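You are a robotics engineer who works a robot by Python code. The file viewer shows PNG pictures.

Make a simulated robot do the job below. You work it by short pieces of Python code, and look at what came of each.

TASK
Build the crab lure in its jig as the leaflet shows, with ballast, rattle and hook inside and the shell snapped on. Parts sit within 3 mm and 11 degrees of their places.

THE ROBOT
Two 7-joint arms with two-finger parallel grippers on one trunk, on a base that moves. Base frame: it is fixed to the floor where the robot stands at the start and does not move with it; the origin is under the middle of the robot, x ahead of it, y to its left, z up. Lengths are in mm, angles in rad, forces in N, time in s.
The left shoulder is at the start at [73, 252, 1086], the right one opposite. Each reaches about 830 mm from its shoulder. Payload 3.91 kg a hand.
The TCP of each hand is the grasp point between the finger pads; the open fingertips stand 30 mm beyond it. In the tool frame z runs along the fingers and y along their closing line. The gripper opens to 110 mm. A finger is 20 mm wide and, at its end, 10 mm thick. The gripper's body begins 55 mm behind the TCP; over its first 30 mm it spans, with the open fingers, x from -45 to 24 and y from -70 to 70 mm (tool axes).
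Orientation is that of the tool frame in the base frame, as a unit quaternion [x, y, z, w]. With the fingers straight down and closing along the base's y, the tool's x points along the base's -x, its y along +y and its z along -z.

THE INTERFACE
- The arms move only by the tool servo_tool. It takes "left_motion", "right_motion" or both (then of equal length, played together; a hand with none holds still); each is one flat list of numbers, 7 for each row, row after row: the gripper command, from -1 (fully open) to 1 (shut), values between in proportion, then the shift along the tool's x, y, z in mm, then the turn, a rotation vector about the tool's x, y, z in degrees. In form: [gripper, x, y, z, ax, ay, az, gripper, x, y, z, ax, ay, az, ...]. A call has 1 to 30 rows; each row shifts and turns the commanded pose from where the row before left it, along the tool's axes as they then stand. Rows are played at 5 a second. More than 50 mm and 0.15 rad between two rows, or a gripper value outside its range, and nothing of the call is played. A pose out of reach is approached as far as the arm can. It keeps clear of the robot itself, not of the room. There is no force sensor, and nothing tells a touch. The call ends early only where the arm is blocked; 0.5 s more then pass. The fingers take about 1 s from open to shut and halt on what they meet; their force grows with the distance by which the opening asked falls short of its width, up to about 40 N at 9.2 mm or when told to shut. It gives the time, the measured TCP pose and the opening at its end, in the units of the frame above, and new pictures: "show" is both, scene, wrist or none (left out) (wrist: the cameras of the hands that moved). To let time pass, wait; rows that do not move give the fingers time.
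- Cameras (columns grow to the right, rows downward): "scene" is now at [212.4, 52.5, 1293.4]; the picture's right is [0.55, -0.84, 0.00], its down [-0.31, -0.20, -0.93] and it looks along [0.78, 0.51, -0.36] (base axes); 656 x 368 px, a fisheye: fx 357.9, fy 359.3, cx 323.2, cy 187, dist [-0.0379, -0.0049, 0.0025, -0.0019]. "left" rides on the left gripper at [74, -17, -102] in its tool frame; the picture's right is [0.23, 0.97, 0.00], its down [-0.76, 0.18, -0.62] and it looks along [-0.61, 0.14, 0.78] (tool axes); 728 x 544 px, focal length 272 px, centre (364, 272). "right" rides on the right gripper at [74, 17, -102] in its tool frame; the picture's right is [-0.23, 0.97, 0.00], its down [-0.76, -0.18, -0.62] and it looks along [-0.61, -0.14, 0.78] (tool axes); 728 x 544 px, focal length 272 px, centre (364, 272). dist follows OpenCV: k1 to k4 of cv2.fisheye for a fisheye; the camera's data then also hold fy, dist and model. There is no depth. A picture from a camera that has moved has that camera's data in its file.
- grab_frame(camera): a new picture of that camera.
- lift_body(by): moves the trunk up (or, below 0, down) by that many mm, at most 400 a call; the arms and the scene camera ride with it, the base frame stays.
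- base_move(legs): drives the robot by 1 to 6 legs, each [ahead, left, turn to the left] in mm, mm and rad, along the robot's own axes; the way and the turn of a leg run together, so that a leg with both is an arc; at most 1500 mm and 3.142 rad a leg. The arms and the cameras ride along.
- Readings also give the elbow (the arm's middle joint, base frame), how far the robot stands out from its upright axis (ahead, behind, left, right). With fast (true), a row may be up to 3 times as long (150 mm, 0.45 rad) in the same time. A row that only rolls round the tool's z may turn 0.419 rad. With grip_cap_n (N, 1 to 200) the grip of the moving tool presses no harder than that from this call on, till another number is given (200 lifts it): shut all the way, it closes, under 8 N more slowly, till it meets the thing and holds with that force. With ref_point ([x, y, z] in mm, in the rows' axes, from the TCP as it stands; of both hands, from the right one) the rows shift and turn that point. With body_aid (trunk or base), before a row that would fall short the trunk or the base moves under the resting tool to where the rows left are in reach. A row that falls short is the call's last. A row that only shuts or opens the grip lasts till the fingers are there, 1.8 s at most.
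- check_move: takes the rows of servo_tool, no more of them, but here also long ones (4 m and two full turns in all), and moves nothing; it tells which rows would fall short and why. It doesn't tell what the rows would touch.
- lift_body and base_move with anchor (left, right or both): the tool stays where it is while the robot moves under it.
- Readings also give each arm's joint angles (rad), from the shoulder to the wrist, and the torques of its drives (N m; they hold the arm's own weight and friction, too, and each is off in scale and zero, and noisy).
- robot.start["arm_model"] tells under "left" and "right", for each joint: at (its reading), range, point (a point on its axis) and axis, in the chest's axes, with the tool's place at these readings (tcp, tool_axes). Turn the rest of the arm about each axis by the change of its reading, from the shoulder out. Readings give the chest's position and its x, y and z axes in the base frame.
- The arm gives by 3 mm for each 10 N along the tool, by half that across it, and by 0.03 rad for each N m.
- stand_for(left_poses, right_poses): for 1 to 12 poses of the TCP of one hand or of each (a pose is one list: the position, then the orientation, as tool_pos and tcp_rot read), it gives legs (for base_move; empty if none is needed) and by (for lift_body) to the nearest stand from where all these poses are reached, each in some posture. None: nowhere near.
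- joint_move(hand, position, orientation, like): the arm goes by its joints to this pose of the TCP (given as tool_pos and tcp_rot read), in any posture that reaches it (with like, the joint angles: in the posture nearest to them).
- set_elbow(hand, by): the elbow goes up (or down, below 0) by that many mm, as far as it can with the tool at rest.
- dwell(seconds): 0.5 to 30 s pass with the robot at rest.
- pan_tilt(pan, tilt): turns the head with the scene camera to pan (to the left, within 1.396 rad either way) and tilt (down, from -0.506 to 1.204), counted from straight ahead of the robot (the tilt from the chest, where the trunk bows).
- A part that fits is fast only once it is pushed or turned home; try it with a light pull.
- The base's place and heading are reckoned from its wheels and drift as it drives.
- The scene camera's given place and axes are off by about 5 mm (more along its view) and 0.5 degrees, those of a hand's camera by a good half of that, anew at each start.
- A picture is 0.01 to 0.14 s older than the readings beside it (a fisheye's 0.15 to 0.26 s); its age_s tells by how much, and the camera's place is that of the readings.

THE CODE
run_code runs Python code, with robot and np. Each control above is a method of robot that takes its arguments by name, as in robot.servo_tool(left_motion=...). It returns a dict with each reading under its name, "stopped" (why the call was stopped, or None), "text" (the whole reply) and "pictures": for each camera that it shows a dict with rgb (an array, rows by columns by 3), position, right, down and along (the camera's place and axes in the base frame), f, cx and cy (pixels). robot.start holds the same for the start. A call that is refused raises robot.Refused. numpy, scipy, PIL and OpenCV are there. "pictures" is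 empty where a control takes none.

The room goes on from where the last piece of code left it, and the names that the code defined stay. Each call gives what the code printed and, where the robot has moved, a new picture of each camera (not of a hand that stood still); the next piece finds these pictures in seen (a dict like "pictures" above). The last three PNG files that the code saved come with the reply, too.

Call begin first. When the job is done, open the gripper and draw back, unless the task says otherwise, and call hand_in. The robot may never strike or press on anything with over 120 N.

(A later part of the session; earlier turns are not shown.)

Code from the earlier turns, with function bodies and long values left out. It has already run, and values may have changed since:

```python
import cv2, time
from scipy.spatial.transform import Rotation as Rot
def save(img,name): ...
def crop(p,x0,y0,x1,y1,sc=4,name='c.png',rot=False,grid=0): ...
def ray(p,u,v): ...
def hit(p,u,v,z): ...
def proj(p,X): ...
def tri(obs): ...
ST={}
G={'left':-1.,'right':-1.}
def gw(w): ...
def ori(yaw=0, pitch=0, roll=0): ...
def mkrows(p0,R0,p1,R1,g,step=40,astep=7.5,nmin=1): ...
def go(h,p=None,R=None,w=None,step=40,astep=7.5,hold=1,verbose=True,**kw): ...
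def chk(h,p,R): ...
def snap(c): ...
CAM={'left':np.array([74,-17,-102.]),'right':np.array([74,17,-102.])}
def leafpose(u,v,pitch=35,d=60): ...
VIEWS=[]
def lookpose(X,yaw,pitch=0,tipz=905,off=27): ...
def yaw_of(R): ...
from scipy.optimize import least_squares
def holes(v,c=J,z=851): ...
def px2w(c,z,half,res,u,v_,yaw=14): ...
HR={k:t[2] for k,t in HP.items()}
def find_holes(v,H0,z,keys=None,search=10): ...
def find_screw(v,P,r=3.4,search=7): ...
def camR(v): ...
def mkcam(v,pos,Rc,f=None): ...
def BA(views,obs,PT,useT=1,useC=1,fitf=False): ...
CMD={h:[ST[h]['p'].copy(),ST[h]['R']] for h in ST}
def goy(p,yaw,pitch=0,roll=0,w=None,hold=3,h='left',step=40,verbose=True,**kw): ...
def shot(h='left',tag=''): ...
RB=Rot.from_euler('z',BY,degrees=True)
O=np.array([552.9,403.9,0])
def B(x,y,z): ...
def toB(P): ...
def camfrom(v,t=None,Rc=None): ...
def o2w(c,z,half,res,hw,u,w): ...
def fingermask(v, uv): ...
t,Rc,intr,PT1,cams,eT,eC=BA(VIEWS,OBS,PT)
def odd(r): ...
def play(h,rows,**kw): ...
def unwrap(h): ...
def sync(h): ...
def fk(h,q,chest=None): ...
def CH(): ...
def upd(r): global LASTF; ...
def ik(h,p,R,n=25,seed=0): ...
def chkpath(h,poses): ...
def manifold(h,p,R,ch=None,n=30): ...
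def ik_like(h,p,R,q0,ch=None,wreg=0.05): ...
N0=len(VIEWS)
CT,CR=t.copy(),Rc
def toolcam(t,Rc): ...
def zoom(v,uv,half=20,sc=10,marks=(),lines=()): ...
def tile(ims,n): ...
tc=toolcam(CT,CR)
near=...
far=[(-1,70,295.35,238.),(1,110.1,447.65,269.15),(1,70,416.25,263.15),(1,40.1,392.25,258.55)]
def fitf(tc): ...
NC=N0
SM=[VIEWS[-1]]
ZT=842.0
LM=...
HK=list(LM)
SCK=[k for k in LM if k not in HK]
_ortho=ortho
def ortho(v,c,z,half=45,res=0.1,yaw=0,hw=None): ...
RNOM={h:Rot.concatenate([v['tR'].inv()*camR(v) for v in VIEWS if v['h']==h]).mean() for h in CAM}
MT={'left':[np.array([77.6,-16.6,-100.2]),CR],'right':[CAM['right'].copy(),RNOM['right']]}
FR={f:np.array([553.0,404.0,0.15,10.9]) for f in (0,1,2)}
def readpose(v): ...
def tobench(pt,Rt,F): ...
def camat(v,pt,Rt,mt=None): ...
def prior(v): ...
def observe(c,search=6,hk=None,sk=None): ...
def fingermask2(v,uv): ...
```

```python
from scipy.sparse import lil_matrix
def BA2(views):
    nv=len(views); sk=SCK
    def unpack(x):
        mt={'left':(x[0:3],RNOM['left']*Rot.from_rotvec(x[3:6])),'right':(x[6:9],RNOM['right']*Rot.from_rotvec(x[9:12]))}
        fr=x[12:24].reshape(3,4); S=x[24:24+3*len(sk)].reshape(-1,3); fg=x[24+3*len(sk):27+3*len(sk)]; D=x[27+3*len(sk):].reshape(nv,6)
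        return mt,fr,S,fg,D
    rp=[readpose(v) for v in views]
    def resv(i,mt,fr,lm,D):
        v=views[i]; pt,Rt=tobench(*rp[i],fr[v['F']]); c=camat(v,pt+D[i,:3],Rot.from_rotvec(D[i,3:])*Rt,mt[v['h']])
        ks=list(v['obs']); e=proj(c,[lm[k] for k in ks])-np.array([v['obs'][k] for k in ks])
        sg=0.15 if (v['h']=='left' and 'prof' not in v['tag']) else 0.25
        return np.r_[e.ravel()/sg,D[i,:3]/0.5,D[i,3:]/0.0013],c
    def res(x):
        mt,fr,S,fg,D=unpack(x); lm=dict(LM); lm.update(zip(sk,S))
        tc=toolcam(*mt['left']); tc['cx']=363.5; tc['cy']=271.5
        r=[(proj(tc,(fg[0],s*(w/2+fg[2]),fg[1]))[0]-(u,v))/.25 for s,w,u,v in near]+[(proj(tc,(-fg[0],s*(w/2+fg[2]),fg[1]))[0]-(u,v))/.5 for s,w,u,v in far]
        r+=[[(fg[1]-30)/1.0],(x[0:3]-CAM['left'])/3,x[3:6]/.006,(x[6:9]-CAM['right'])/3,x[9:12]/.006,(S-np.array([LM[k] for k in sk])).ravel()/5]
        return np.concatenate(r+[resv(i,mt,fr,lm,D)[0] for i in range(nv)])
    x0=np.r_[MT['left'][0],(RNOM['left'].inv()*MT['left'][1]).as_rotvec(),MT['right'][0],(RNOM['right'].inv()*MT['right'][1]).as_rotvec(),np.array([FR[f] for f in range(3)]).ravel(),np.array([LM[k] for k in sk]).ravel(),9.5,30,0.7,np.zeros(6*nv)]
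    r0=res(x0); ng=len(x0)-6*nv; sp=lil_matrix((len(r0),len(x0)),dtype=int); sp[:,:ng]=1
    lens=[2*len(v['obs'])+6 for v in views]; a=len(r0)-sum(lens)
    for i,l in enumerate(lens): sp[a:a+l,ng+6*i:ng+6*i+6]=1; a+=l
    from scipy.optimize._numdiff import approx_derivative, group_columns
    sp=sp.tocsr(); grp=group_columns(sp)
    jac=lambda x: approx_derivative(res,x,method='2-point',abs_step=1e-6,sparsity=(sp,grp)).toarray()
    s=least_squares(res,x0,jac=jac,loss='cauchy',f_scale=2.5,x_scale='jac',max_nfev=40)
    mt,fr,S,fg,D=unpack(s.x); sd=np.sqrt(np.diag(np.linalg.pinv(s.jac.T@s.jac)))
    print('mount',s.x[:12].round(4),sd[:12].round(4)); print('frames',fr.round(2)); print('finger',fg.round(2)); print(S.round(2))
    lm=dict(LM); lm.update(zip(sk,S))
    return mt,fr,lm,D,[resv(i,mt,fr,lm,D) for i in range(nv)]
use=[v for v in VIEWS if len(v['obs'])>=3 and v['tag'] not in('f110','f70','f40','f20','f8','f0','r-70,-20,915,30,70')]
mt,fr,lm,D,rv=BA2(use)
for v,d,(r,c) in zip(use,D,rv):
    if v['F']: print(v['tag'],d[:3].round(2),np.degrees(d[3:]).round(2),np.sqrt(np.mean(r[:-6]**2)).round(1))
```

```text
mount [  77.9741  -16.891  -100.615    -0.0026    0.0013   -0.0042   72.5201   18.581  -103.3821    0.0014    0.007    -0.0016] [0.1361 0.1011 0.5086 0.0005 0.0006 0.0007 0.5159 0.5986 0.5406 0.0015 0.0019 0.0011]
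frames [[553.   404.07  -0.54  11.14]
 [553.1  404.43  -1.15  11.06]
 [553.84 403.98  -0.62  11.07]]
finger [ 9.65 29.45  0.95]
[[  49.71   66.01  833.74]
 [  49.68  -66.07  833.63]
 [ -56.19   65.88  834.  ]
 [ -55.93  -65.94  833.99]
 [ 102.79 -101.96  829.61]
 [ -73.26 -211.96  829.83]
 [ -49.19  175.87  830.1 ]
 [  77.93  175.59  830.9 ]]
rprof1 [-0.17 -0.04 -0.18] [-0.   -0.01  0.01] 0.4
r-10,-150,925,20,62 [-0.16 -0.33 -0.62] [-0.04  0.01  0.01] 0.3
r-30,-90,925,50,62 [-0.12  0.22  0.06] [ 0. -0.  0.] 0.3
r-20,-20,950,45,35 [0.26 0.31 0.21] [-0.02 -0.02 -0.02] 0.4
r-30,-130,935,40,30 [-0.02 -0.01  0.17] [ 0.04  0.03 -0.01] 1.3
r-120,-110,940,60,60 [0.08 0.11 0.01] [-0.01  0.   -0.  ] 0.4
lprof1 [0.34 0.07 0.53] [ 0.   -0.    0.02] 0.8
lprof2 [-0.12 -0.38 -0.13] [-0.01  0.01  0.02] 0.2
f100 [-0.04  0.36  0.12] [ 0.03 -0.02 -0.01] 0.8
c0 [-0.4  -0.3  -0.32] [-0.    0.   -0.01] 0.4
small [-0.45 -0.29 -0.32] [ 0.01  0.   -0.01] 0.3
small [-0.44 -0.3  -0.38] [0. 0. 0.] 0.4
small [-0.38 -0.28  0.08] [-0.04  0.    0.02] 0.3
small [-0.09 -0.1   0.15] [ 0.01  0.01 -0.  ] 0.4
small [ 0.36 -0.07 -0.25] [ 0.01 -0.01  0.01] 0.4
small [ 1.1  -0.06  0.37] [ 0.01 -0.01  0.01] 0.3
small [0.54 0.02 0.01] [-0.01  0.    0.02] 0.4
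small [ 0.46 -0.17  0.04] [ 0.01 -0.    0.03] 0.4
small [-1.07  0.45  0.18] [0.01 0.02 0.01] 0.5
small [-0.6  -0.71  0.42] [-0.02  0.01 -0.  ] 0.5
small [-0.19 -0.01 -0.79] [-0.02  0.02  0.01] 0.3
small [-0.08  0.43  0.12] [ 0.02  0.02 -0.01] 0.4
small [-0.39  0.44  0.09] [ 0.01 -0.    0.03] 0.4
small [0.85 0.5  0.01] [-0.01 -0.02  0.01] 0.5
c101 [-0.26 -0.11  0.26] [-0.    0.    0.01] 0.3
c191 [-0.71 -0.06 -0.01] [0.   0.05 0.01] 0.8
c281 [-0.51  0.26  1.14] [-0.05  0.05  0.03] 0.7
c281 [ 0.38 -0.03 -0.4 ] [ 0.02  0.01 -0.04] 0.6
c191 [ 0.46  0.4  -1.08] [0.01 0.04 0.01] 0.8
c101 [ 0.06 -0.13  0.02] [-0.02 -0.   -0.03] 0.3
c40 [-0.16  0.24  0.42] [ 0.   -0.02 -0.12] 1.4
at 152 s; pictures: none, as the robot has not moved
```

```python
MT={h:[mt[h][0].copy(),mt[h][1]] for h in mt}; FR={f:fr[f].copy() for f in range(3)}; LM=lm
for k in ('sBL','sBR','sFL','sFR'): pass
F=2; O=FR[2][:3].copy(); BY=FR[2][3]; RB=Rot.from_euler('z',BY,degrees=True)
def pnp(v,obs=None,sg=0.15,sp=0.6,sr=0.0013):
    pt,Rt=tobench(*readpose(v),FR[v['F']]); obs=v['obs'] if obs is None else obs
    ks=list(obs)
    if not ks: return camat(v,pt,Rt)
    P=[LM[k] for k in ks]; U=np.array([obs[k] for k in ks])
    def f(x):
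        c=camat(v,pt+x[:3],Rot.from_rotvec(x[3:])*Rt); return np.r_[(proj(c,P)-U).ravel()/sg,x[:3]/sp,x[3:]/sr]
    s=least_squares(f,np.zeros(6),x_scale=[1,1,1,.005,.005,.005]); s=least_squares(f,s.x,loss='cauchy',f_scale=2.5,x_scale=[1,1,1,.005,.005,.005])
    c=camat(v,pt+s.x[:3],Rot.from_rotvec(s.x[3:])*Rt); c['rms']=np.sqrt(np.mean(s.fun[:-6]**2))*sg; c['n']=len(ks); c['d']=s.x[:3]
    return c
for v in VIEWS[NC:]:
    c=pnp(v); cp,cR=tobench(v['cp'],v['cR'],FR[2])
    print(v['tag'],'cmd',cp.round(2),'seen-cmd',(c['T']-cp).round(2),np.degrees((c['Rt']*cR.inv()).as_rotvec()).round(2),'read-cmd',(toB(v['tp'])-cp).round(1),round(c['rms'],2))
```

```text
f100 cmd [  9.07   0.07 905.62] seen-cmd [2.17 0.36 2.38] [ 0.16 -0.01 -0.1 ] read-cmd [ 1.7 -0.4  1.9] 0.12
f110 cmd [  9.07   0.07 905.62] seen-cmd [2.16 0.37 2.4 ] [ 0.17  0.   -0.1 ] read-cmd [ 1.7 -0.4  2. ] 0.12
f70 cmd [  9.07   0.07 905.62] seen-cmd [2.18 0.39 2.44] [ 0.15  0.01 -0.09] read-cmd [ 1.7 -0.4  2. ] 0.05
f40 cmd [  9.07   0.07 905.62] seen-cmd [2.18 0.39 2.42] [ 0.14  0.   -0.1 ] read-cmd [ 1.7 -0.4  2. ] 0.09
f20 cmd [  9.07   0.07 905.62] seen-cmd [2.11 0.4  2.49] [ 0.13 -0.04 -0.12] read-cmd [ 1.7 -0.4  2. ] 0.12
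f8 cmd [  9.07   0.07 905.62] seen-cmd [2.08 0.4  2.54] [ 0.13 -0.06 -0.12] read-cmd [ 1.7 -0.4  2. ] 0.11
f0 cmd [  9.07   0.07 905.62] seen-cmd [2.11 0.39 2.5 ] [ 0.13 -0.04 -0.12] read-cmd [ 1.7 -0.4  2. ] 0.12
c0 cmd [  9.07   0.07 890.62] seen-cmd [1.63 0.06 1.96] [ 0.15 -0.24 -0.07] read-cmd [ 1.8 -0.5  1.9] 0.05
small cmd [  9.37   0.07 890.62] seen-cmd [1.34 0.11 1.95] [ 0.16 -0.23 -0.07] read-cmd [ 1.5 -0.4  1.9] 0.04
small cmd [  9.67   0.07 890.62] seen-cmd [1.05 0.1  1.89] [ 0.15 -0.23 -0.06] read-cmd [ 1.2 -0.4  1.9] 0.06
small cmd [  9.97   0.07 890.62] seen-cmd [0.71 0.05 0.87] [ 0.16 -0.24 -0.08] read-cmd [ 0.9  0.1 -0.4] 0.04
small cmd [  9.47   0.07 890.62] seen-cmd [ 1.45 -0.94  0.9 ] [ 0.16 -0.26 -0.07] read-cmd [ 0.9 -1.3 -0.4] 0.06
small cmd [  8.97   0.07 890.62] seen-cmd [ 0.77 -0.33  0.86] [ 0.19 -0.21 -0.08] read-cmd [ 1.2 -0.8  0.9] 0.06
small cmd [  8.97   0.57 890.62] seen-cmd [ 0.57 -0.17  1.38] [ 0.19 -0.21 -0.08] read-cmd [-0.4 -0.6  0.3] 0.05
small cmd [  8.97   1.07 890.62] seen-cmd [ 1.01 -0.08  1.25] [ 0.16 -0.25 -0.07] read-cmd [-0.1 -0.7  0.2] 0.06
small cmd [  8.97   0.57 890.62] seen-cmd [0.94 0.22 1.28] [ 0.18 -0.25 -0.07] read-cmd [-0.1 -0.2  0.2] 0.06
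small cmd [  8.97   0.07 890.62] seen-cmd [ 1.25 -0.21  1.21] [ 0.15 -0.23 -0.08] read-cmd [ 1.8 -1.   0.3] 0.07
small cmd [  8.97   0.07 889.62] seen-cmd [ 1.26 -0.26  0.7 ] [ 0.13 -0.24 -0.09] read-cmd [ 1.8 -0.3 -0.5] 0.07
small cmd [  8.97   0.07 888.62] seen-cmd [ 1.21 -0.37  0.69] [ 0.16 -0.23 -0.1 ] read-cmd [ 1.5 -0.6  0.6] 0.05
small cmd [  8.97   0.07 883.62] seen-cmd [ 1.78 -0.18  0.76] [ 0.18 -0.23 -0.1 ] read-cmd [ 2.  -1.2 -0.3] 0.05
small cmd [  8.97   0.07 888.62] seen-cmd [ 1.8  -0.08  1.34] [ 0.13 -0.2  -0.08] read-cmd [ 2.3 -1.2 -0.4] 0.06
small cmd [  8.97   0.07 890.62] seen-cmd [ 1.74 -0.03  0.78] [ 0.15 -0.24 -0.09] read-cmd [ 0.6 -0.6  0.2] 0.07
c101 cmd [ -0.88  20.1  885.62] seen-cmd [-0.49  0.02  1.52] [-0.04 -0.07  0.01] read-cmd [-0.6 -1.5  0.2] 0.05
c191 cmd [-20.93   0.16 885.62] seen-cmd [-0.8   0.4   0.51] [ 0.   -0.07 -0.04] read-cmd [ 0.5 -0.3 -0. ] 0.12
c281 cmd [ -0.99 -19.9  885.62] seen-cmd [ 0.2  -1.12  0.98] [ 0.05  0.11 -0.12] read-cmd [ 0.6 -1.3 -1.1] 0.1
c281 cmd [ 18.92 -49.96 925.62] seen-cmd [ 0.51 -0.58 -0.53] [ 0.11  0.08 -0.22] read-cmd [-0.4 -0.7 -1. ] 0.08
c191 cmd [-30.82  40.19 925.62] seen-cmd [ 0.41 -0.33 -0.06] [-0.2  -0.05  0.16] read-cmd [-0.6 -1.6  0.4] 0.11
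c101 cmd [ 29.15  30.01 925.62] seen-cmd [0.03 1.91 1.18] [-0.14  0.19  0.09] read-cmd [0.6 1.7 0.6] 0.04
c40 cmd [ -1.11 -59.9  900.62] seen-cmd [1.28 1.81 1.94] [-0.08 -0.05  0.  ] read-cmd [1.3 1.7 0.9] 0.21
at 152 s; pictures: none, as the robot has not moved
```

```python
def plane(c,P0,ex,ey,hx,hy,res=0.1,grid=5,lab=(0,0),marks=(),lines=()):
    # picture right = ex, picture up = ey, centred on P0; lab = coordinates of the centre
    P0=np.array(P0,float);ex=np.array(ex,float);ey=np.array(ey,float)
    n=int(round(2*hy/res));m=int(round(2*hx/res)); r,cc=np.mgrid[0:n,0:m]
    X=P0+(-hx+(cc+.5)*res)[...,None]*ex+(hy-(r+.5)*res)[...,None]*ey
    uv=proj(c,X.reshape(-1,3)).reshape(n,m,2).astype(np.float32)
    im=cv2.remap(c['rgb'],uv[...,0],uv[...,1],cv2.INTER_CUBIC)
    def f(P):
        P=np.array(P,float); d=P-c['position']; nn=np.cross(ex,ey); Q=c['position']+d*((P0-c['position'])@nn)/(d@nn)-P0
        return (int(round(((Q@ex+hx)/res-.5)*16)),int(round(((hy-Q@ey)/res-.5)*16)))
    if grid:
        sx=lab[2] if len(lab)>2 else 1
        for a in np.arange(np.ceil((lab[0]-hx)/grid)*grid,lab[0]+hx,grid):
            u=int(((a-lab[0])*sx+hx)/res); cv2.putText(im,f'{a:.0f}',(u-10,12),0,0.35,(0,255,255),1)
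            for b in np.arange(np.ceil((lab[1]-hy)/grid)*grid,lab[1]+hy,grid):
                w=int((hy-(b-lab[1]))/res); cv2.circle(im,(u,w),1,(0,255,255),-1)
        for b in np.arange(np.ceil((lab[1]-hy)/grid)*grid,lab[1]+hy,grid):
            cv2.putText(im,f'{b:.0f}',(0,int((hy-(b-lab[1]))/res)+4),0,0.35,(0,255,255),1)
    for m_ in marks: cv2.circle(im,f(m_),2*16,(255,0,255),-1,cv2.LINE_AA,4)
    for L in lines:
        col=(255,0,255)
        if isinstance(L,tuple): L,col=L
        for a,b in zip(L[:-1],L[1:]): cv2.line(im,f(a),f(b),col,1,cv2.LINE_AA,4)
    return im
def top(c,x,y,z,hx,hy,res=0.1,**k): return plane(c,(x,y,z),(0,-1,0),(1,0,0),hx,hy,res,lab=(y,x,-1),**k)
def front(c,x,y,z,hx,hy,res=0.1,**k): return plane(c,(x,y,z),(0,-1,0),(0,0,1),hx,hy,res,lab=(y,z,-1),**k)
VT={v['tag']:v for v in VIEWS}
CV={k:pnp(v) for k,v in VT.items()}
for k in CV: print(k,CV[k]['position'].round(),end='; ')
ims=[top(CV[k],-46,138,845,35,28,0.1) for k in ['s30,100,925,11,-15','s-30,100,925,11,-15','s0,90,920,101,0','lprof1']]
save(tile(ims,2),'a.png')
```

```text
jig0 [ -99.  -22. 1029.]; jig60 [ -53.  -81. 1020.]; jig104 [  15.  -90. 1021.]; jig150 [  73.  -45. 1020.]; jig194 [  82.   21. 1022.]; jig240 [  37.   83. 1022.]; jig284 [ -31.   89. 1019.]; jig284t [ -29.   21. 1044.]; jig104t [  13.  -21. 1046.]; jig14t [ -28.  -20. 1045.]; s-10,0,1020,11,-15 [ -63.  -17. 1135.]; s30,-140,925,11,-15 [ -23. -145. 1051.]; s-30,-130,925,11,-15 [ -85. -135. 1051.]; s20,-90,925,11,0 [ -63.  -95. 1031.]; s30,100,925,11,-15 [ -21.   94. 1050.]; s-30,100,925,11,-15 [ -81.   97. 1048.]; s0,90,920,101,0 [  13.   24. 1030.]; s-30,90,920,101,0 [ -18.   25. 1029.]; s30,130,920,101,-20 [  42.  105. 1049.]; s0,-60,920,101,0 [  11. -126. 1028.]; rprof1 [-193. -111.  896.]; r-10,-150,925,20,62 [-136.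 -149.  910.]; r-30,-90,925,50,62 [-138. -153.  912.]; r-70,-20,915,30,70 [-190.  -46.  893.]; r-20,-20,950,45,35 [-129.  -71.  994.]; r-30,-130,935,40,30 [-139. -169.  989.]; r-120,-110,940,60,60 [-216. -192.  929.]; lprof1 [-195.  144.  903.]; lprof2 [-137.  120.  911.]; f100 [ -67.  -17. 1009.]; f110 [ -67.  -17. 1009.]; f70 [ -67.  -16. 1009.]; f40 [ -67.  -16. 1009.]; f20 [ -67.  -16. 1009.]; f8 [ -67.  -16. 1009.]; f0 [ -67.  -16. 1009.]; c0 [-68. -17. 993.]; small [-68. -17. 992.]; c101 [  46.  -46. 1028.]; c191 [  47.   57. 1026.]; c281 [   3.   27. 1026.]; c40 [ -60. -110. 1003.];
at 152 s; pictures: a.png
```

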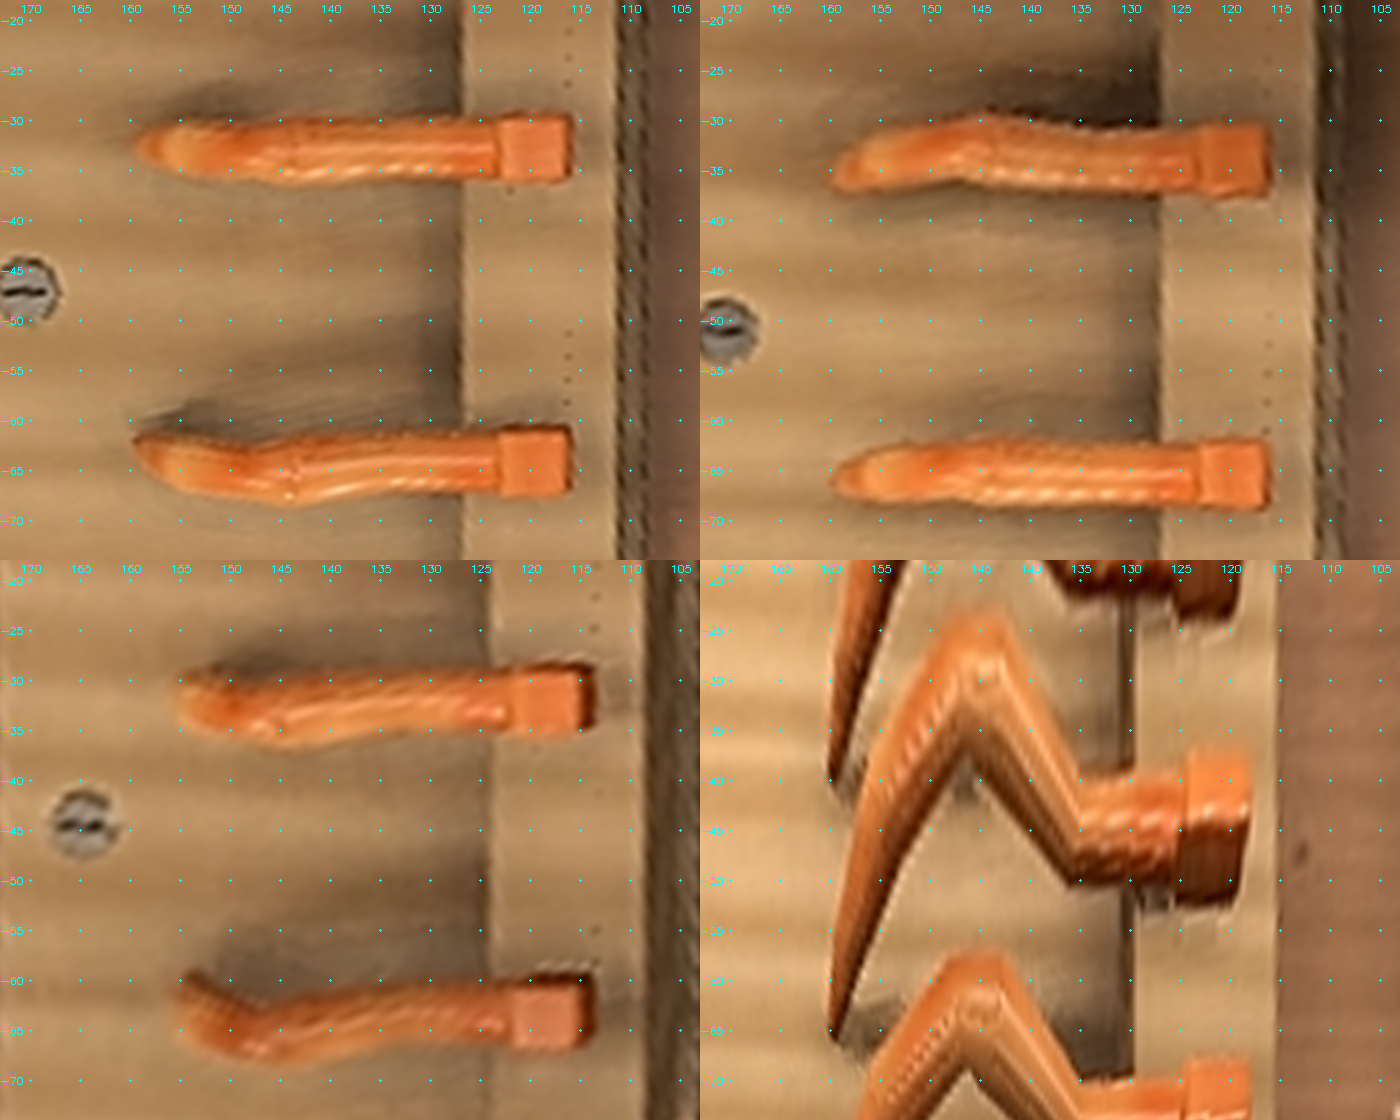

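```python
ims=[front(CV['lprof1'],-64.5,138,843,35,17,0.1),front(CV['lprof2'],-0.5,138,843,35,17,0.1),
     front(CV['lprof2'],63.5,138,843,35,17,0.1),front(CV['rprof1'],-38.5,-125,843,35,17,0.1),
     front(CV['r-10,-150,925,20,62'],-6.5,-125,843,35,17,0.1),front(CV['r-10,-150,925,20,62'],47,-125,843,35,17,0.1)]
save(tile(ims,2),'a.png')
ims=[top(CV[k],-64,120,842.7,14,10,0.08,grid=2) for k in ['s30,100,925,11,-15','s-30,100,925,11,-15','s0,90,920,101,0','lprof1']]
ims+=[top(CV[k],-38,-102,842.7,14,10,0.08,grid=2) for k in ['s30,-140,925,11,-15','s20,-90,925,11,0','jig150','rprof1']]
ims+=[top(CV[k],-6,-102,842.7,14,10,0.08,grid=2) for k in ['s30,-140,925,11,-15','s20,-90,925,11,0','jig150','r-10,-150,925,20,62']]
ims+=[top(CV[k],47,-102,842.7,14,10,0.08,grid=2) for k in ['s30,-140,925,11,-15','s20,-90,925,11,0','jig150','r-10,-150,925,20,62']]
save(tile(ims,4),'b.png')
```

```text
at 152 s; pictures: a.png, b.png
```

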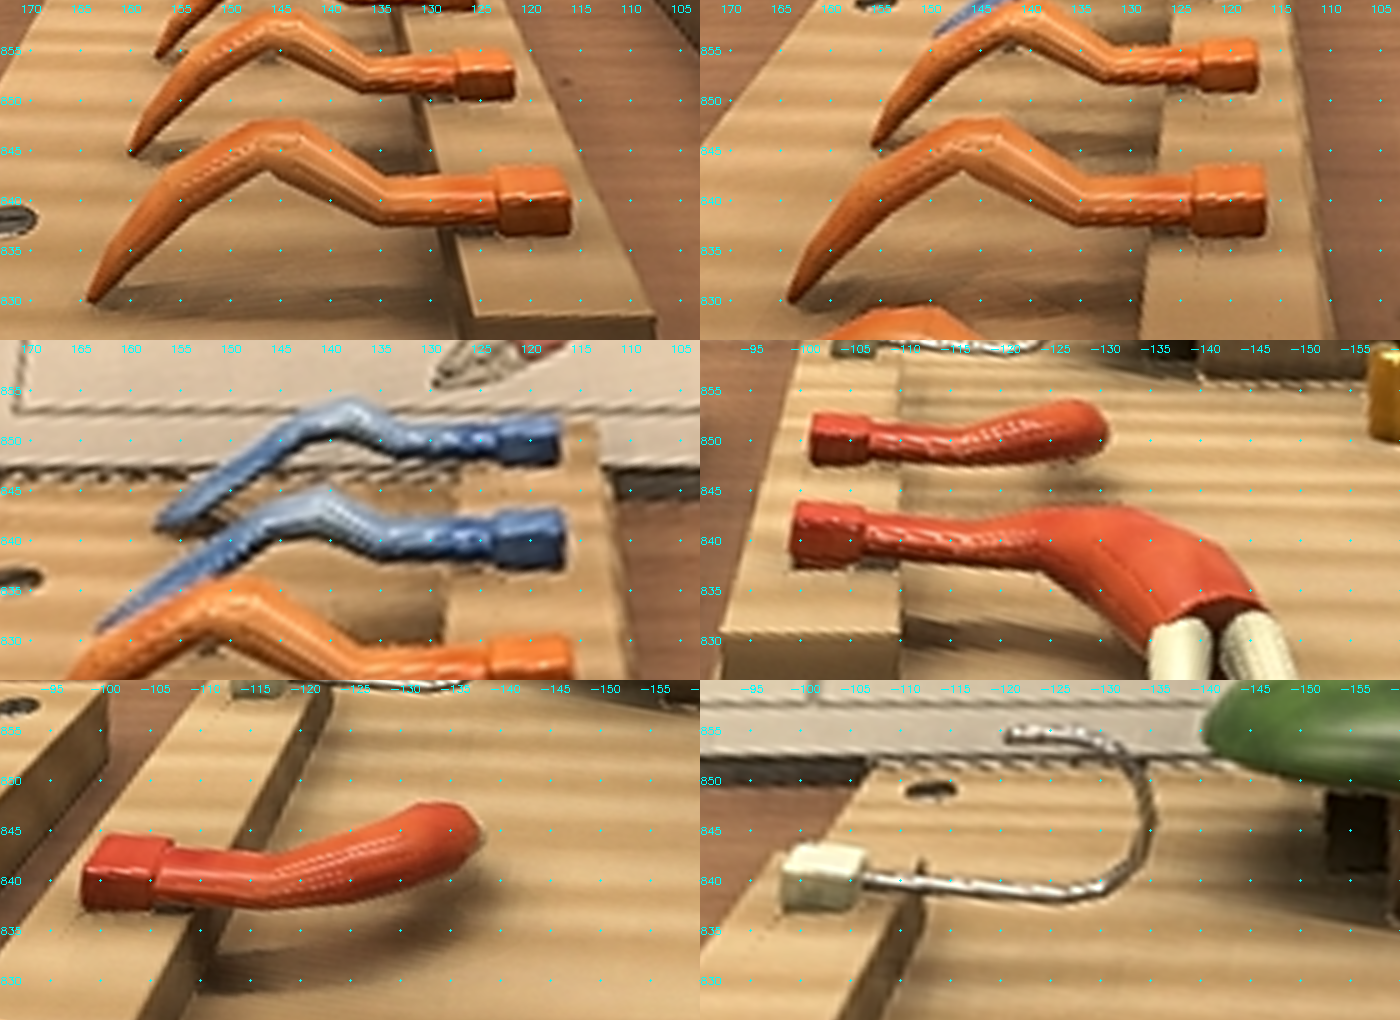

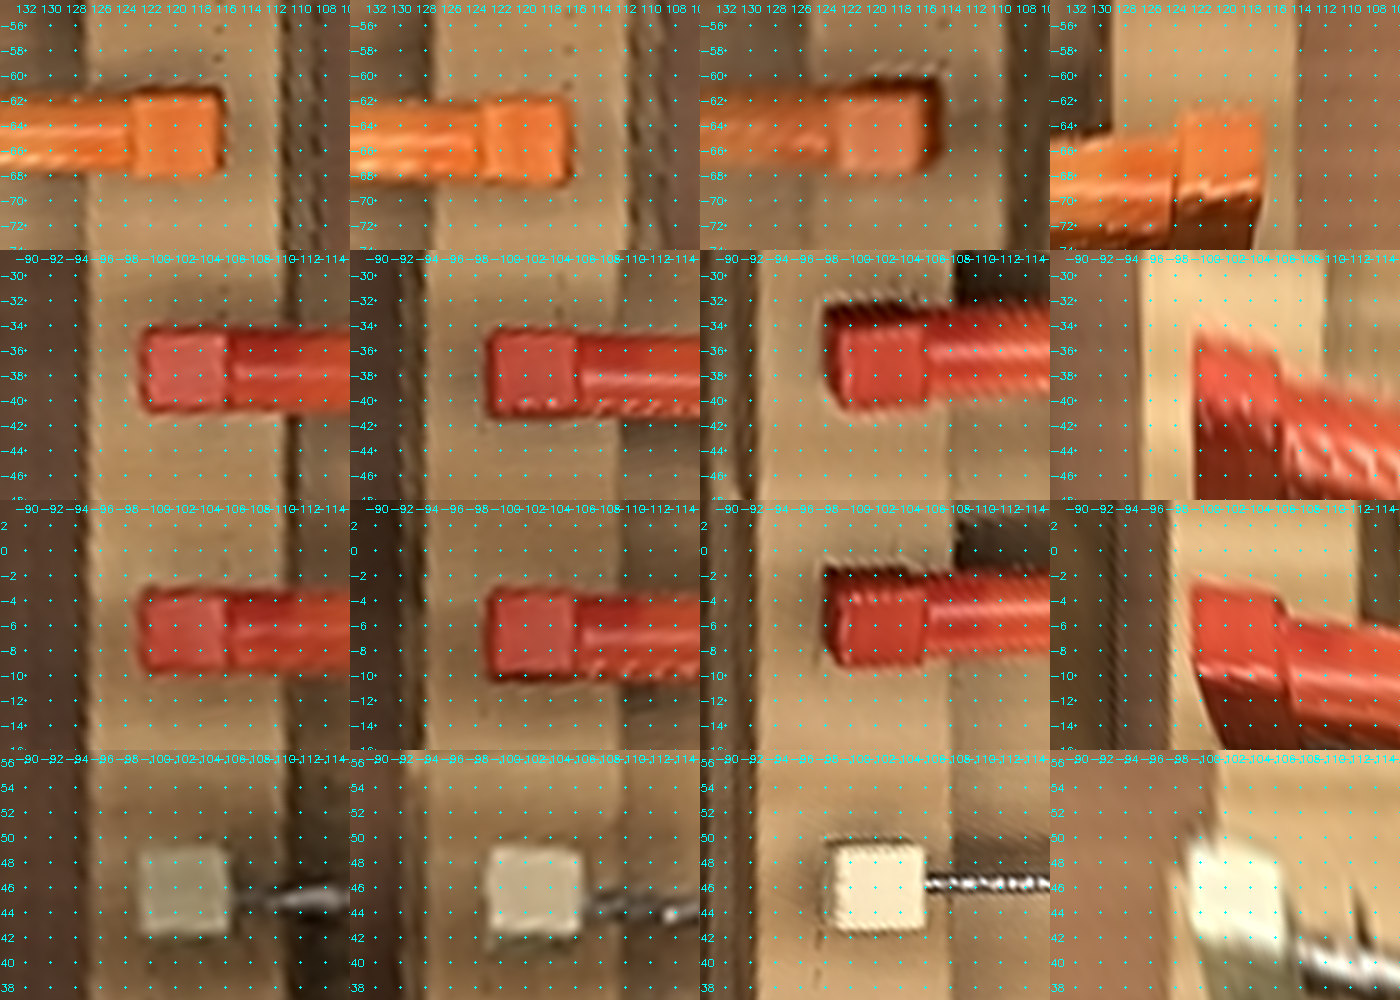

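```python
ims=[front(CV['r-10,-150,925,20,62'],-3,-185,840,17,15,0.1),front(CV['r-10,-150,925,20,62'],28,-180,840,17,15,0.1),front(CV['rprof1'],-3,-185,840,17,15,0.1),front(CV['rprof1'],28,-180,840,17,15,0.1)]
ims+=[top(CV[k],-3,-185,844,17,15,0.1) for k in ['s30,-140,925,11,-15','s-30,-130,925,11,-15','s20,-90,925,11,0','c40']]
ims+=[top(CV[k],28,-180,844,17,15,0.1) for k in ['s30,-140,925,11,-15','s-30,-130,925,11,-15','s20,-90,925,11,0','c40']]
save(tile(ims,4),'a.png')
ims=[front(CV['r-10,-150,925,20,62'],78,-178,845,46,20,0.13),front(CV['rprof1'],78,-178,845,46,20,0.13),front(CV['r-30,-90,925,50,62'],78,-178,845,46,20,0.13),front(CV['r-120,-110,940,60,60'],78,-178,845,46,20,0.13)]
save(tile(ims,2),'b.png')
```

```text
at 152 s; pictures: a.png, b.png
```

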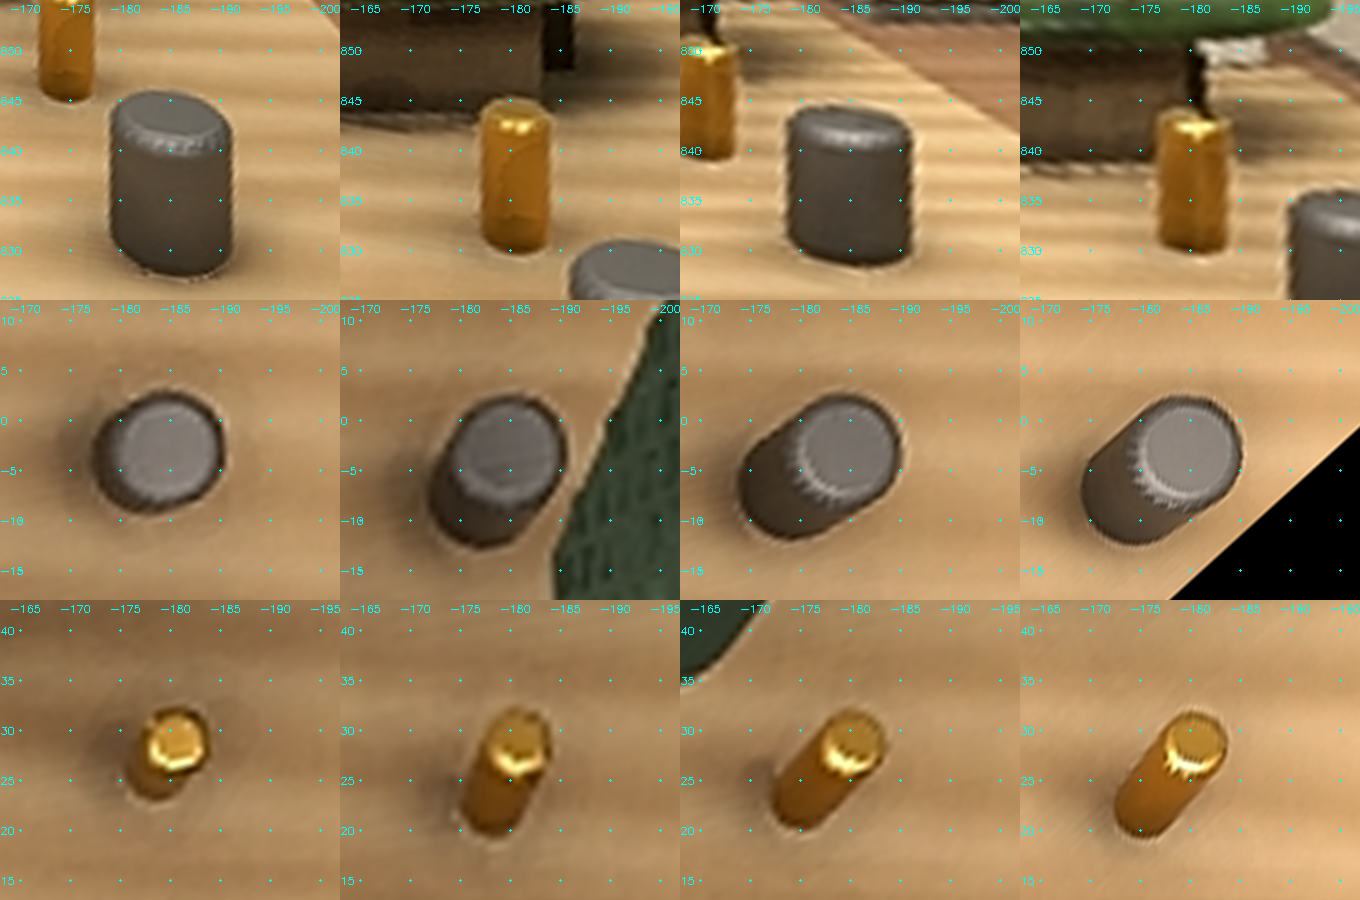

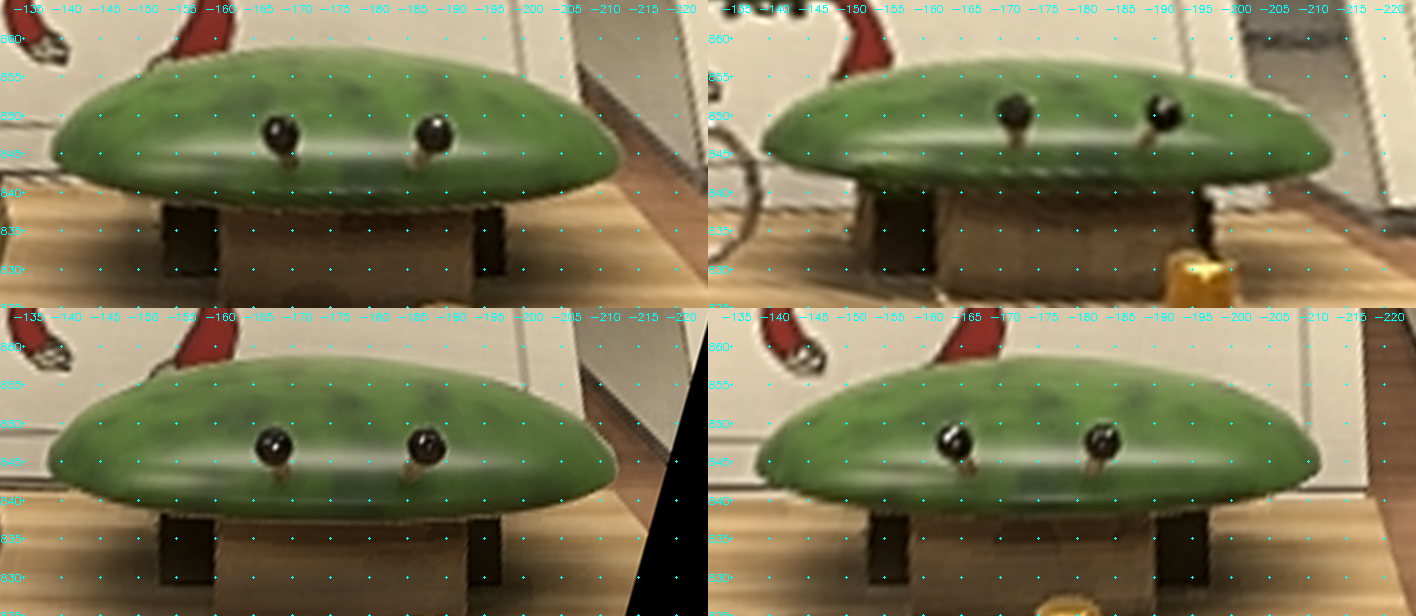

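```python
def Bw(p): return O+RB.apply(np.array(p,float))
def toB(P): return RB.inv().apply(np.array(P,float)-O)
def B(x,y,z): return Bw([x,y,z])
HAND=np.array([(sx,sy,30) for sx in(-10,10) for sy in(-12,12)]+[(sx,sy,sz) for sx in(-45,24) for sy in(-72,72) for sz in(-55,-100)]+[(74+a,17+b,-102+c) for a in(-22,22) for b in(-22,22) for c in(-30,12)]+[(a,b,c) for a in(-55,55) for b in(-55,55) for c in(-140,-230)],float)
def evalobs(x):
    p=x[:3];R=Rot.from_rotvec(x[3:]); P=p+R.apply(HAND)
    lim=np.where(P[:,2]>895,-150,-122); pen=np.maximum(P[:,0]-lim,0).max()
    c=camat(dict(h='right'),p,R); T=np.array([(0,0,845),(30,0,845),(-25,0,845),(0,35,845),(0,-35,845),(0,0,865)],float)
    if ((T-c['position'])@c['along']).min()<20: return 1e3,None
    uv=proj(c,T); pen+=0.3*max(0,20-uv[:,0].min(),uv[:,0].max()-708,20-uv[:,1].min(),(uv[:,1]-225).max())
    d=T[0]-c['position']; el=np.degrees(np.arcsin(-d[2]/np.linalg.norm(d))); pen+=max(0,13-el,el-18)
    lat=np.cross(d,[0,0,1]);lat/=np.linalg.norm(lat); up=np.cross(lat,d);up/=np.linalg.norm(up)
    Jm=np.stack([proj(c,T[0]+lat)[0]-uv[0],proj(c,T[0]+up)[0]-uv[0]],1); sv=np.linalg.norm(Jm,axis=0)
    return pen*.1+1/sv[0]+0.5/sv[1],(c['position'].round(),round(el,1),(1/sv).round(2),uv[0].round(),round(pen,1))
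from scipy.optimize import minimize
sols=[]
for nm,R0 in [('below',ori(70,70)),('top',ori(70,80)*Rot.from_euler('z',180,degrees=True))]:
    x0=np.r_[(-220,-80,940) if nm=='below' else (-200,-70,810),R0.as_rotvec()]
    sc=np.array([30,30,30,.2,.2,.2])
    for it in range(4):
        s=minimize(lambda z:evalobs(x0+z*sc)[0],np.zeros(6),method='Nelder-Mead',options=dict(maxfev=700,initial_simplex=np.vstack([np.zeros(6),np.eye(6)*.5]))); x0=x0+s.x*sc
    R=Rot.from_rotvec(x0[3:]); print(nm,x0[:3].round(),R.as_matrix().T.round(2).tolist(),evalobs(x0)); sols.append(x0)
    manifold('right',Bw(x0[:3]),RB*R,n=14)
print(ST['right']['q'])
```

```text
below [-199.  -39.  962.] [[0.09, -0.26, -0.96], [-0.93, 0.33, -0.18], [0.36, 0.91, -0.22]] (np.float64(0.7314740826289037), (array([-247., -146.,  911.]), np.float64(13.0), array([0.49, 0.47]), array([95., 38.]), np.float64(0.0)))
[ 0.83 -0.13 -0.84  2.24 -2.73  1.17  2.85] margin 0.13 elbow [-382. -382.  772.]
[ 0.9  -0.07 -0.88  2.24 -2.73  1.13  2.95] margin 0.13 elbow [-360. -401.  777.]
[ 0.94 -0.03 -0.91  2.24 -2.74  1.11  3.  ] margin 0.13 elbow [-348. -411.  781.]
[ 1.22  0.14 -1.11  2.24 -2.78  0.98 -2.91] margin 0.08 elbow [-276. -466.  828.]
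[ 1.46  0.23 -1.3   2.24  0.27 -0.89  0.55] margin 0.28 elbow [-228. -494.  884.]
[ 1.66  0.27 -1.47  2.24  0.18 -0.84  0.83] margin 0.28 elbow [-198. -505.  938.]
top [-181.  -46.  831.] [[0.07, 0.16, 0.99], [0.97, -0.24, -0.03], [0.23, 0.96, -0.17]] (np.float64(0.6183871443215485), (array([-182., -138.,  919.]), np.float64(18.0), array([0.41, 0.41]), array([635.,  68.]), np.float64(0.0)))
[ 0.52 -0.18 -0.57  1.95 -2.29  1.03 -0.87] margin 0.22 elbow [-477. -369.  755.]
[ 0.65 -0.01 -0.73  1.95  0.88 -0.85  2.46] margin 0.39 elbow [-436. -423.  752.]
[ 1.14  0.32 -1.26  1.95 -2.54  0.4   0.11] margin 0.32 elbow [-304. -523.  816.]
[ 1.68  0.33 -1.83  1.95  2.57  0.39  1.7 ] margin 0.29 elbow [-203. -527.  938.]
[ 1.69  0.33 -1.84  1.95 -0.58 -0.39 -1.42] margin 0.56 elbow [-202. -526.  939.]
[2.433, 0.969, -2.026, 2.464, -2.627, 0.616, -1.883]
at 152 s; pictures: none, as the robot has not moved
```

```python
goy(B(10,30,950),101,0,hold=1)
RO=RB*Rot.from_rotvec(sols[1][3:]); PO=Bw(sols[1][:3]+[-3,0,-10])
G['right']=gw(0)
Rh=RO*Rot.from_euler('z',180,degrees=True)
for sg in (1,-1):
    path=[(B(-215,-120,960),Rh),(B(-225,-70,950),Rh*Rot.from_euler('z',sg*90,degrees=True)),(B(-225,-60,920),RO),(PO,RO)]
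    print(sg,chkpath('right',path))
```

```text
left at [559.2 437.  950. ] err [1.3 1.7 0.6] ang [-0.13 -0.34 -0.13] w 59.8 q7 -0.724
1 (20, 'every row is in reach')
-1 (20, 'right hand would fall short: row 8, 9, 10, 11, 12, 13, 14, 15, 16, 17, 18, 19, 20 (row 8: joint 5, 7 at its end (1 is at the shoulder); short by 6.0 mm and 0.122 rad; another posture of the arm reaches the last pose; with body_aid the robot looks for a place from which the rows are in reach)')
at 154 s; pictures: scene, left
```

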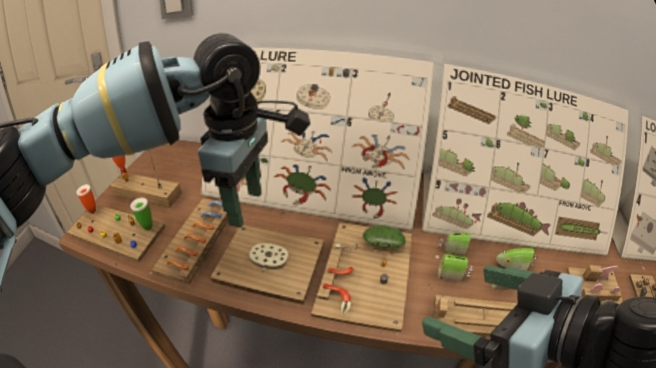

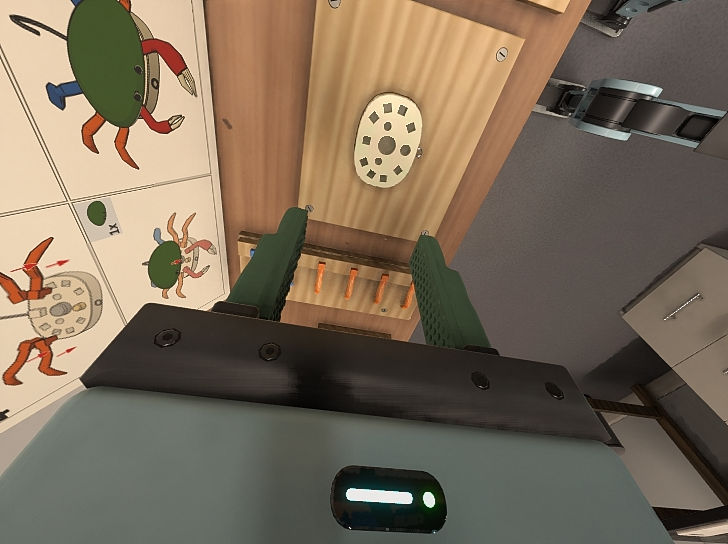

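```python
def gopath(h,poses,hold=2,step=40):
    p,R=CMD[h]; rows=[]
    for (p1,R1) in poses:
        rows+=mkrows(p,R,np.array(p1,float),R1,G[h],step,8); p,R=np.array(p1,float),R1
    r=play(h,rows+[[G[h],0,0,0,0,0,0]]*hold); print(h,toB(ST[h]['p']).round(1),(ST[h]['p']-p).round(1),ST[h]['q']); return r
gopath('right',[(B(-215,-120,960),Rh),(B(-225,-70,950),Rh*Rot.from_euler('z',90,degrees=True)),(B(-225,-60,920),RO),(PO+RB.apply([-15,0,45]),RO)])
print(toB(LASTF['right_elbow']), toB(fk('right',ST['right']['q'])[2]).round())
```

```text
right [-199.8  -48.3  866. ] [-0.3 -2.5  0.2] [0.55, -0.113, -0.66, 2.061, -2.356, 1.012, -0.695]
[-468.98938342 -390.30757273  760.01767394] [[-496. -375. 1086.]
 [-497. -445. 1086.]
 [-495. -434.  987.]
 [-468. -389.  758.]
 [-389. -330.  785.]
 [-244. -230.  898.]
 [-232. -177.  889.]]
at 161 s; pictures: scene, right
```

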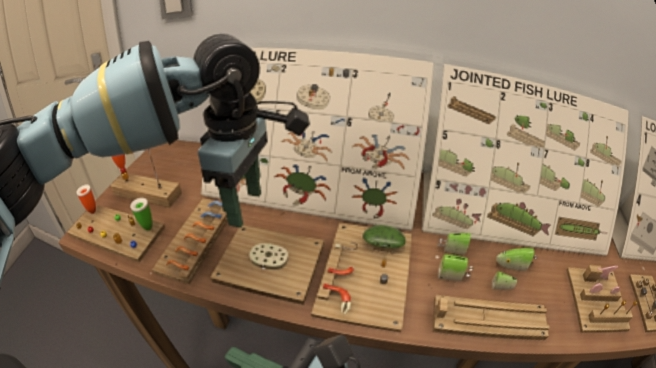

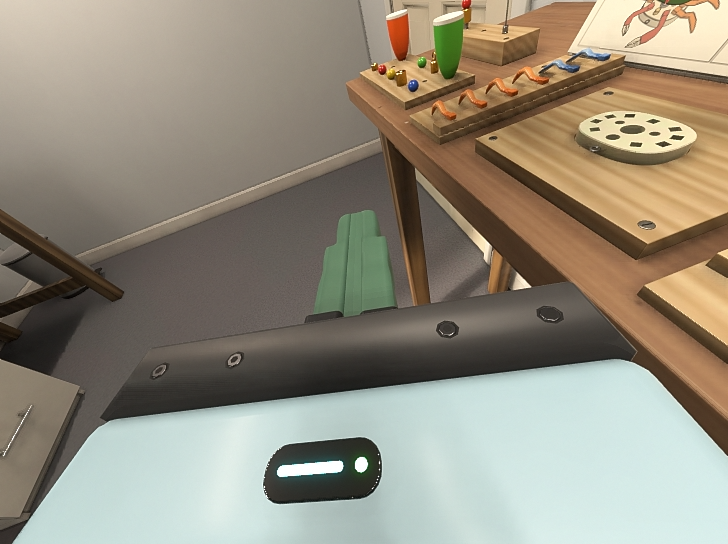

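```python
gopath('right',[(PO+RB.apply([0,0,3]),RO)],hold=4)
_shot=shot
def shot(h='left',tag=''):
    v=_shot(h,tag); v['F']=2; return v
v=shot('right','obs'); v['obs']=observe(prior(v),search=5); RC=pnp(v,sg=.25); print(RC['position'],RC['n'],RC['rms'],RC['d'])
def side(c,P,hx=22,hy=14,res=0.06,**k):
    P=np.array(P,float); d=P-c['position']; d/=np.linalg.norm(d); ex=np.cross(d,[0,0,1]); ex/=np.linalg.norm(ex); ey=np.cross(ex,d)
    return plane(c,P,ex,ey,hx,hy,res,grid=0,**k)
save(side(RC,(0,0,848),45,25,0.07,marks=[LM[k] for k in HK]),'a.png')
```

```text
right [-182.6  -46.   824.3] [1.4 0.2 0.5] [0.567, -0.08, -0.649, 1.925, -2.251, 0.911, -0.815]
[-184.04731062 -136.0940984   913.59070405] 14 0.09203221376847126 [-0.36898081  1.8860707   1.11333957]
at 162 s; pictures: scene, right, a.png
```

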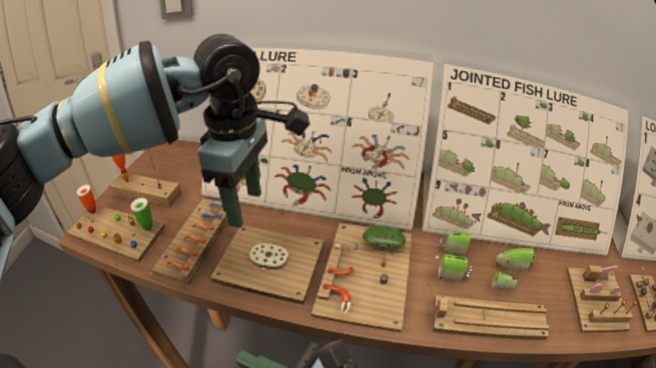

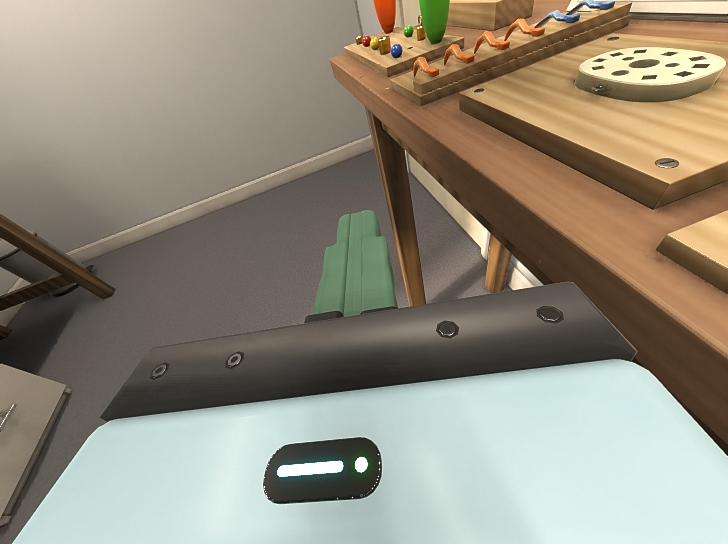

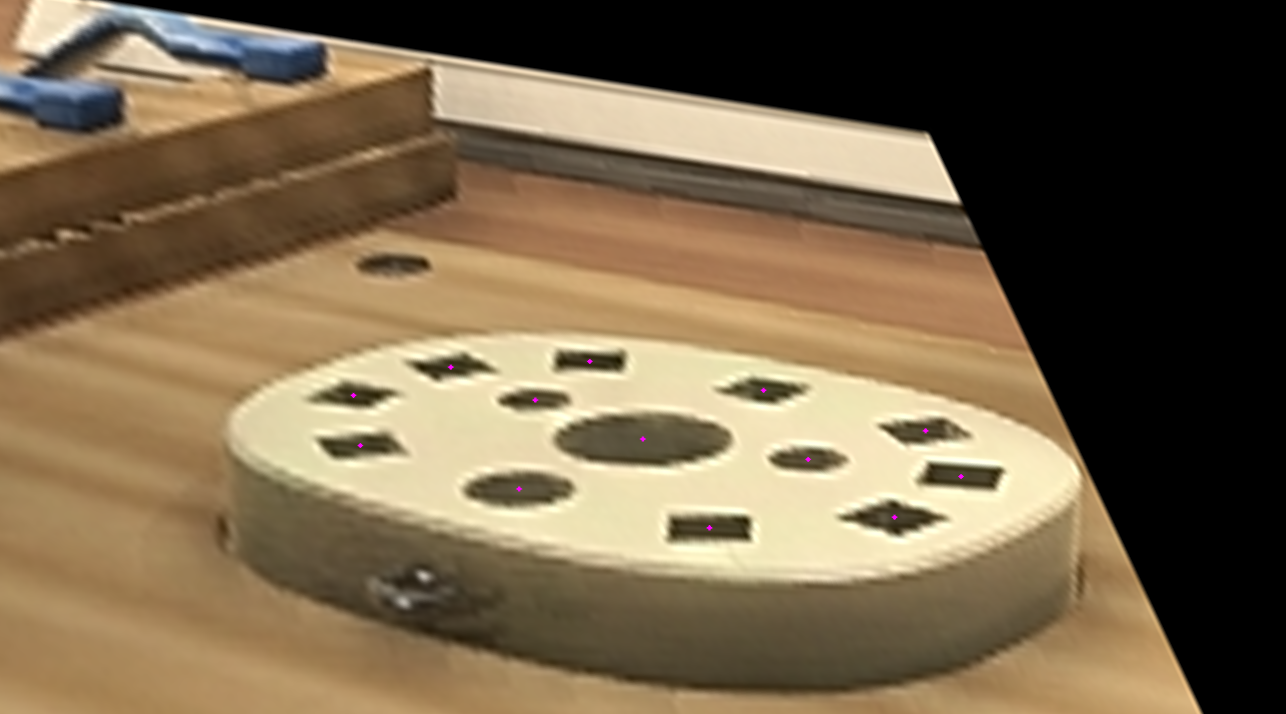

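```python
p,R=CMD['right']; cpos=p+R.apply(CAM['right']); R2=Rot.from_euler('z',-3.5,degrees=True)*R; p2=cpos-R2.apply(CAM['right'])+RB.apply([-4,0,0])
gopath('right',[(p2,R2)],hold=3)
v=shot('right','obs'); v['obs']=observe(prior(v),search=5); RC=pnp(v,sg=.25); print(RC['position'],RC['n'],RC['rms'],RC['d'])
acc=[];
for v in VIEWS:
    if v['h']=='left' and len(v.get('obs',{}))>=15 and 'prof' not in v['tag'] and v['tag']!='small':
        acc.append(top(pnp(v),0,0,ZT,33,27,0.05,grid=0).astype(float))
AV=np.median(acc,0); save(AV.astype(np.uint8),'a.png'); print(len(acc))
g=AV[...,1]; rr,cc=np.mgrid[0:g.shape[0],0:g.shape[1]]; XX=27-(rr+.5)*.05; YY=33-(cc+.5)*.05
ANG={}
for k in HK:
    dx=XX-LM[k][0];dy=YY-LM[k][1]; d=np.hypot(dx,dy); R_=HR[k]+1.4; m=d<R_
    hi=np.median(g[(d>R_-.3)&m]); lo=np.median(g[d<1.5]); w=(g<(hi+lo)/2)&m
    z4=((dx[w]+1j*dy[w])**4).sum(); a=(np.degrees(np.angle(z4))/4+45)%90
    print(k,'c',dx[w].mean().round(2),dy[w].mean().round(2),'side',np.sqrt(w.sum()*.0025).round(2),'dia',(2*np.sqrt(w.sum()*.0025/np.pi)).round(2),'ang',a.round(1))
```

```text
right [-181.5  -46.   824.5] [0.9 0.4 0.7] [0.527, -0.098, -0.649, 1.948, -2.328, 0.881, -0.785]
[-189.19513379 -136.58257687  913.44327333] 14 0.09619776490816213 [-1.17999312  2.25511957  0.52388041]
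27
ballast c 0.03 -0.02 side 11.37 dia 12.83 ang 9.1
rattle c 0.0 -0.01 side 6.7 dia 7.56 ang 62.7
hook c 0.0 -0.02 side 5.39 dia 6.08 ang 0.1
padL c 0.0 0.01 side 5.31 dia 5.99 ang 34.9
padR c 0.01 0.0 side 5.39 dia 6.08 ang 55.5
legL2 c 0.01 0.01 side 5.32 dia 6.0 ang 67.9
legR2 c 0.0 0.01 side 5.32 dia 6.0 ang 22.2
legL1 c 0.03 -0.01 side 5.39 dia 6.08 ang 8.0
legR1 c 0.0 -0.0 side 5.31 dia 5.99 ang 82.3
clawL c 0.01 -0.02 side 5.37 dia 6.05 ang 54.8
clawR c -0.01 0.02 side 5.35 dia 6.04 ang 35.0
pinL c -0.0 -0.01 side 4.8 dia 5.42 ang 70.8
pinR c 0.02 0.01 side 4.81 dia 5.42 ang 16.7
at 163 s; pictures: scene, right, a.png
```

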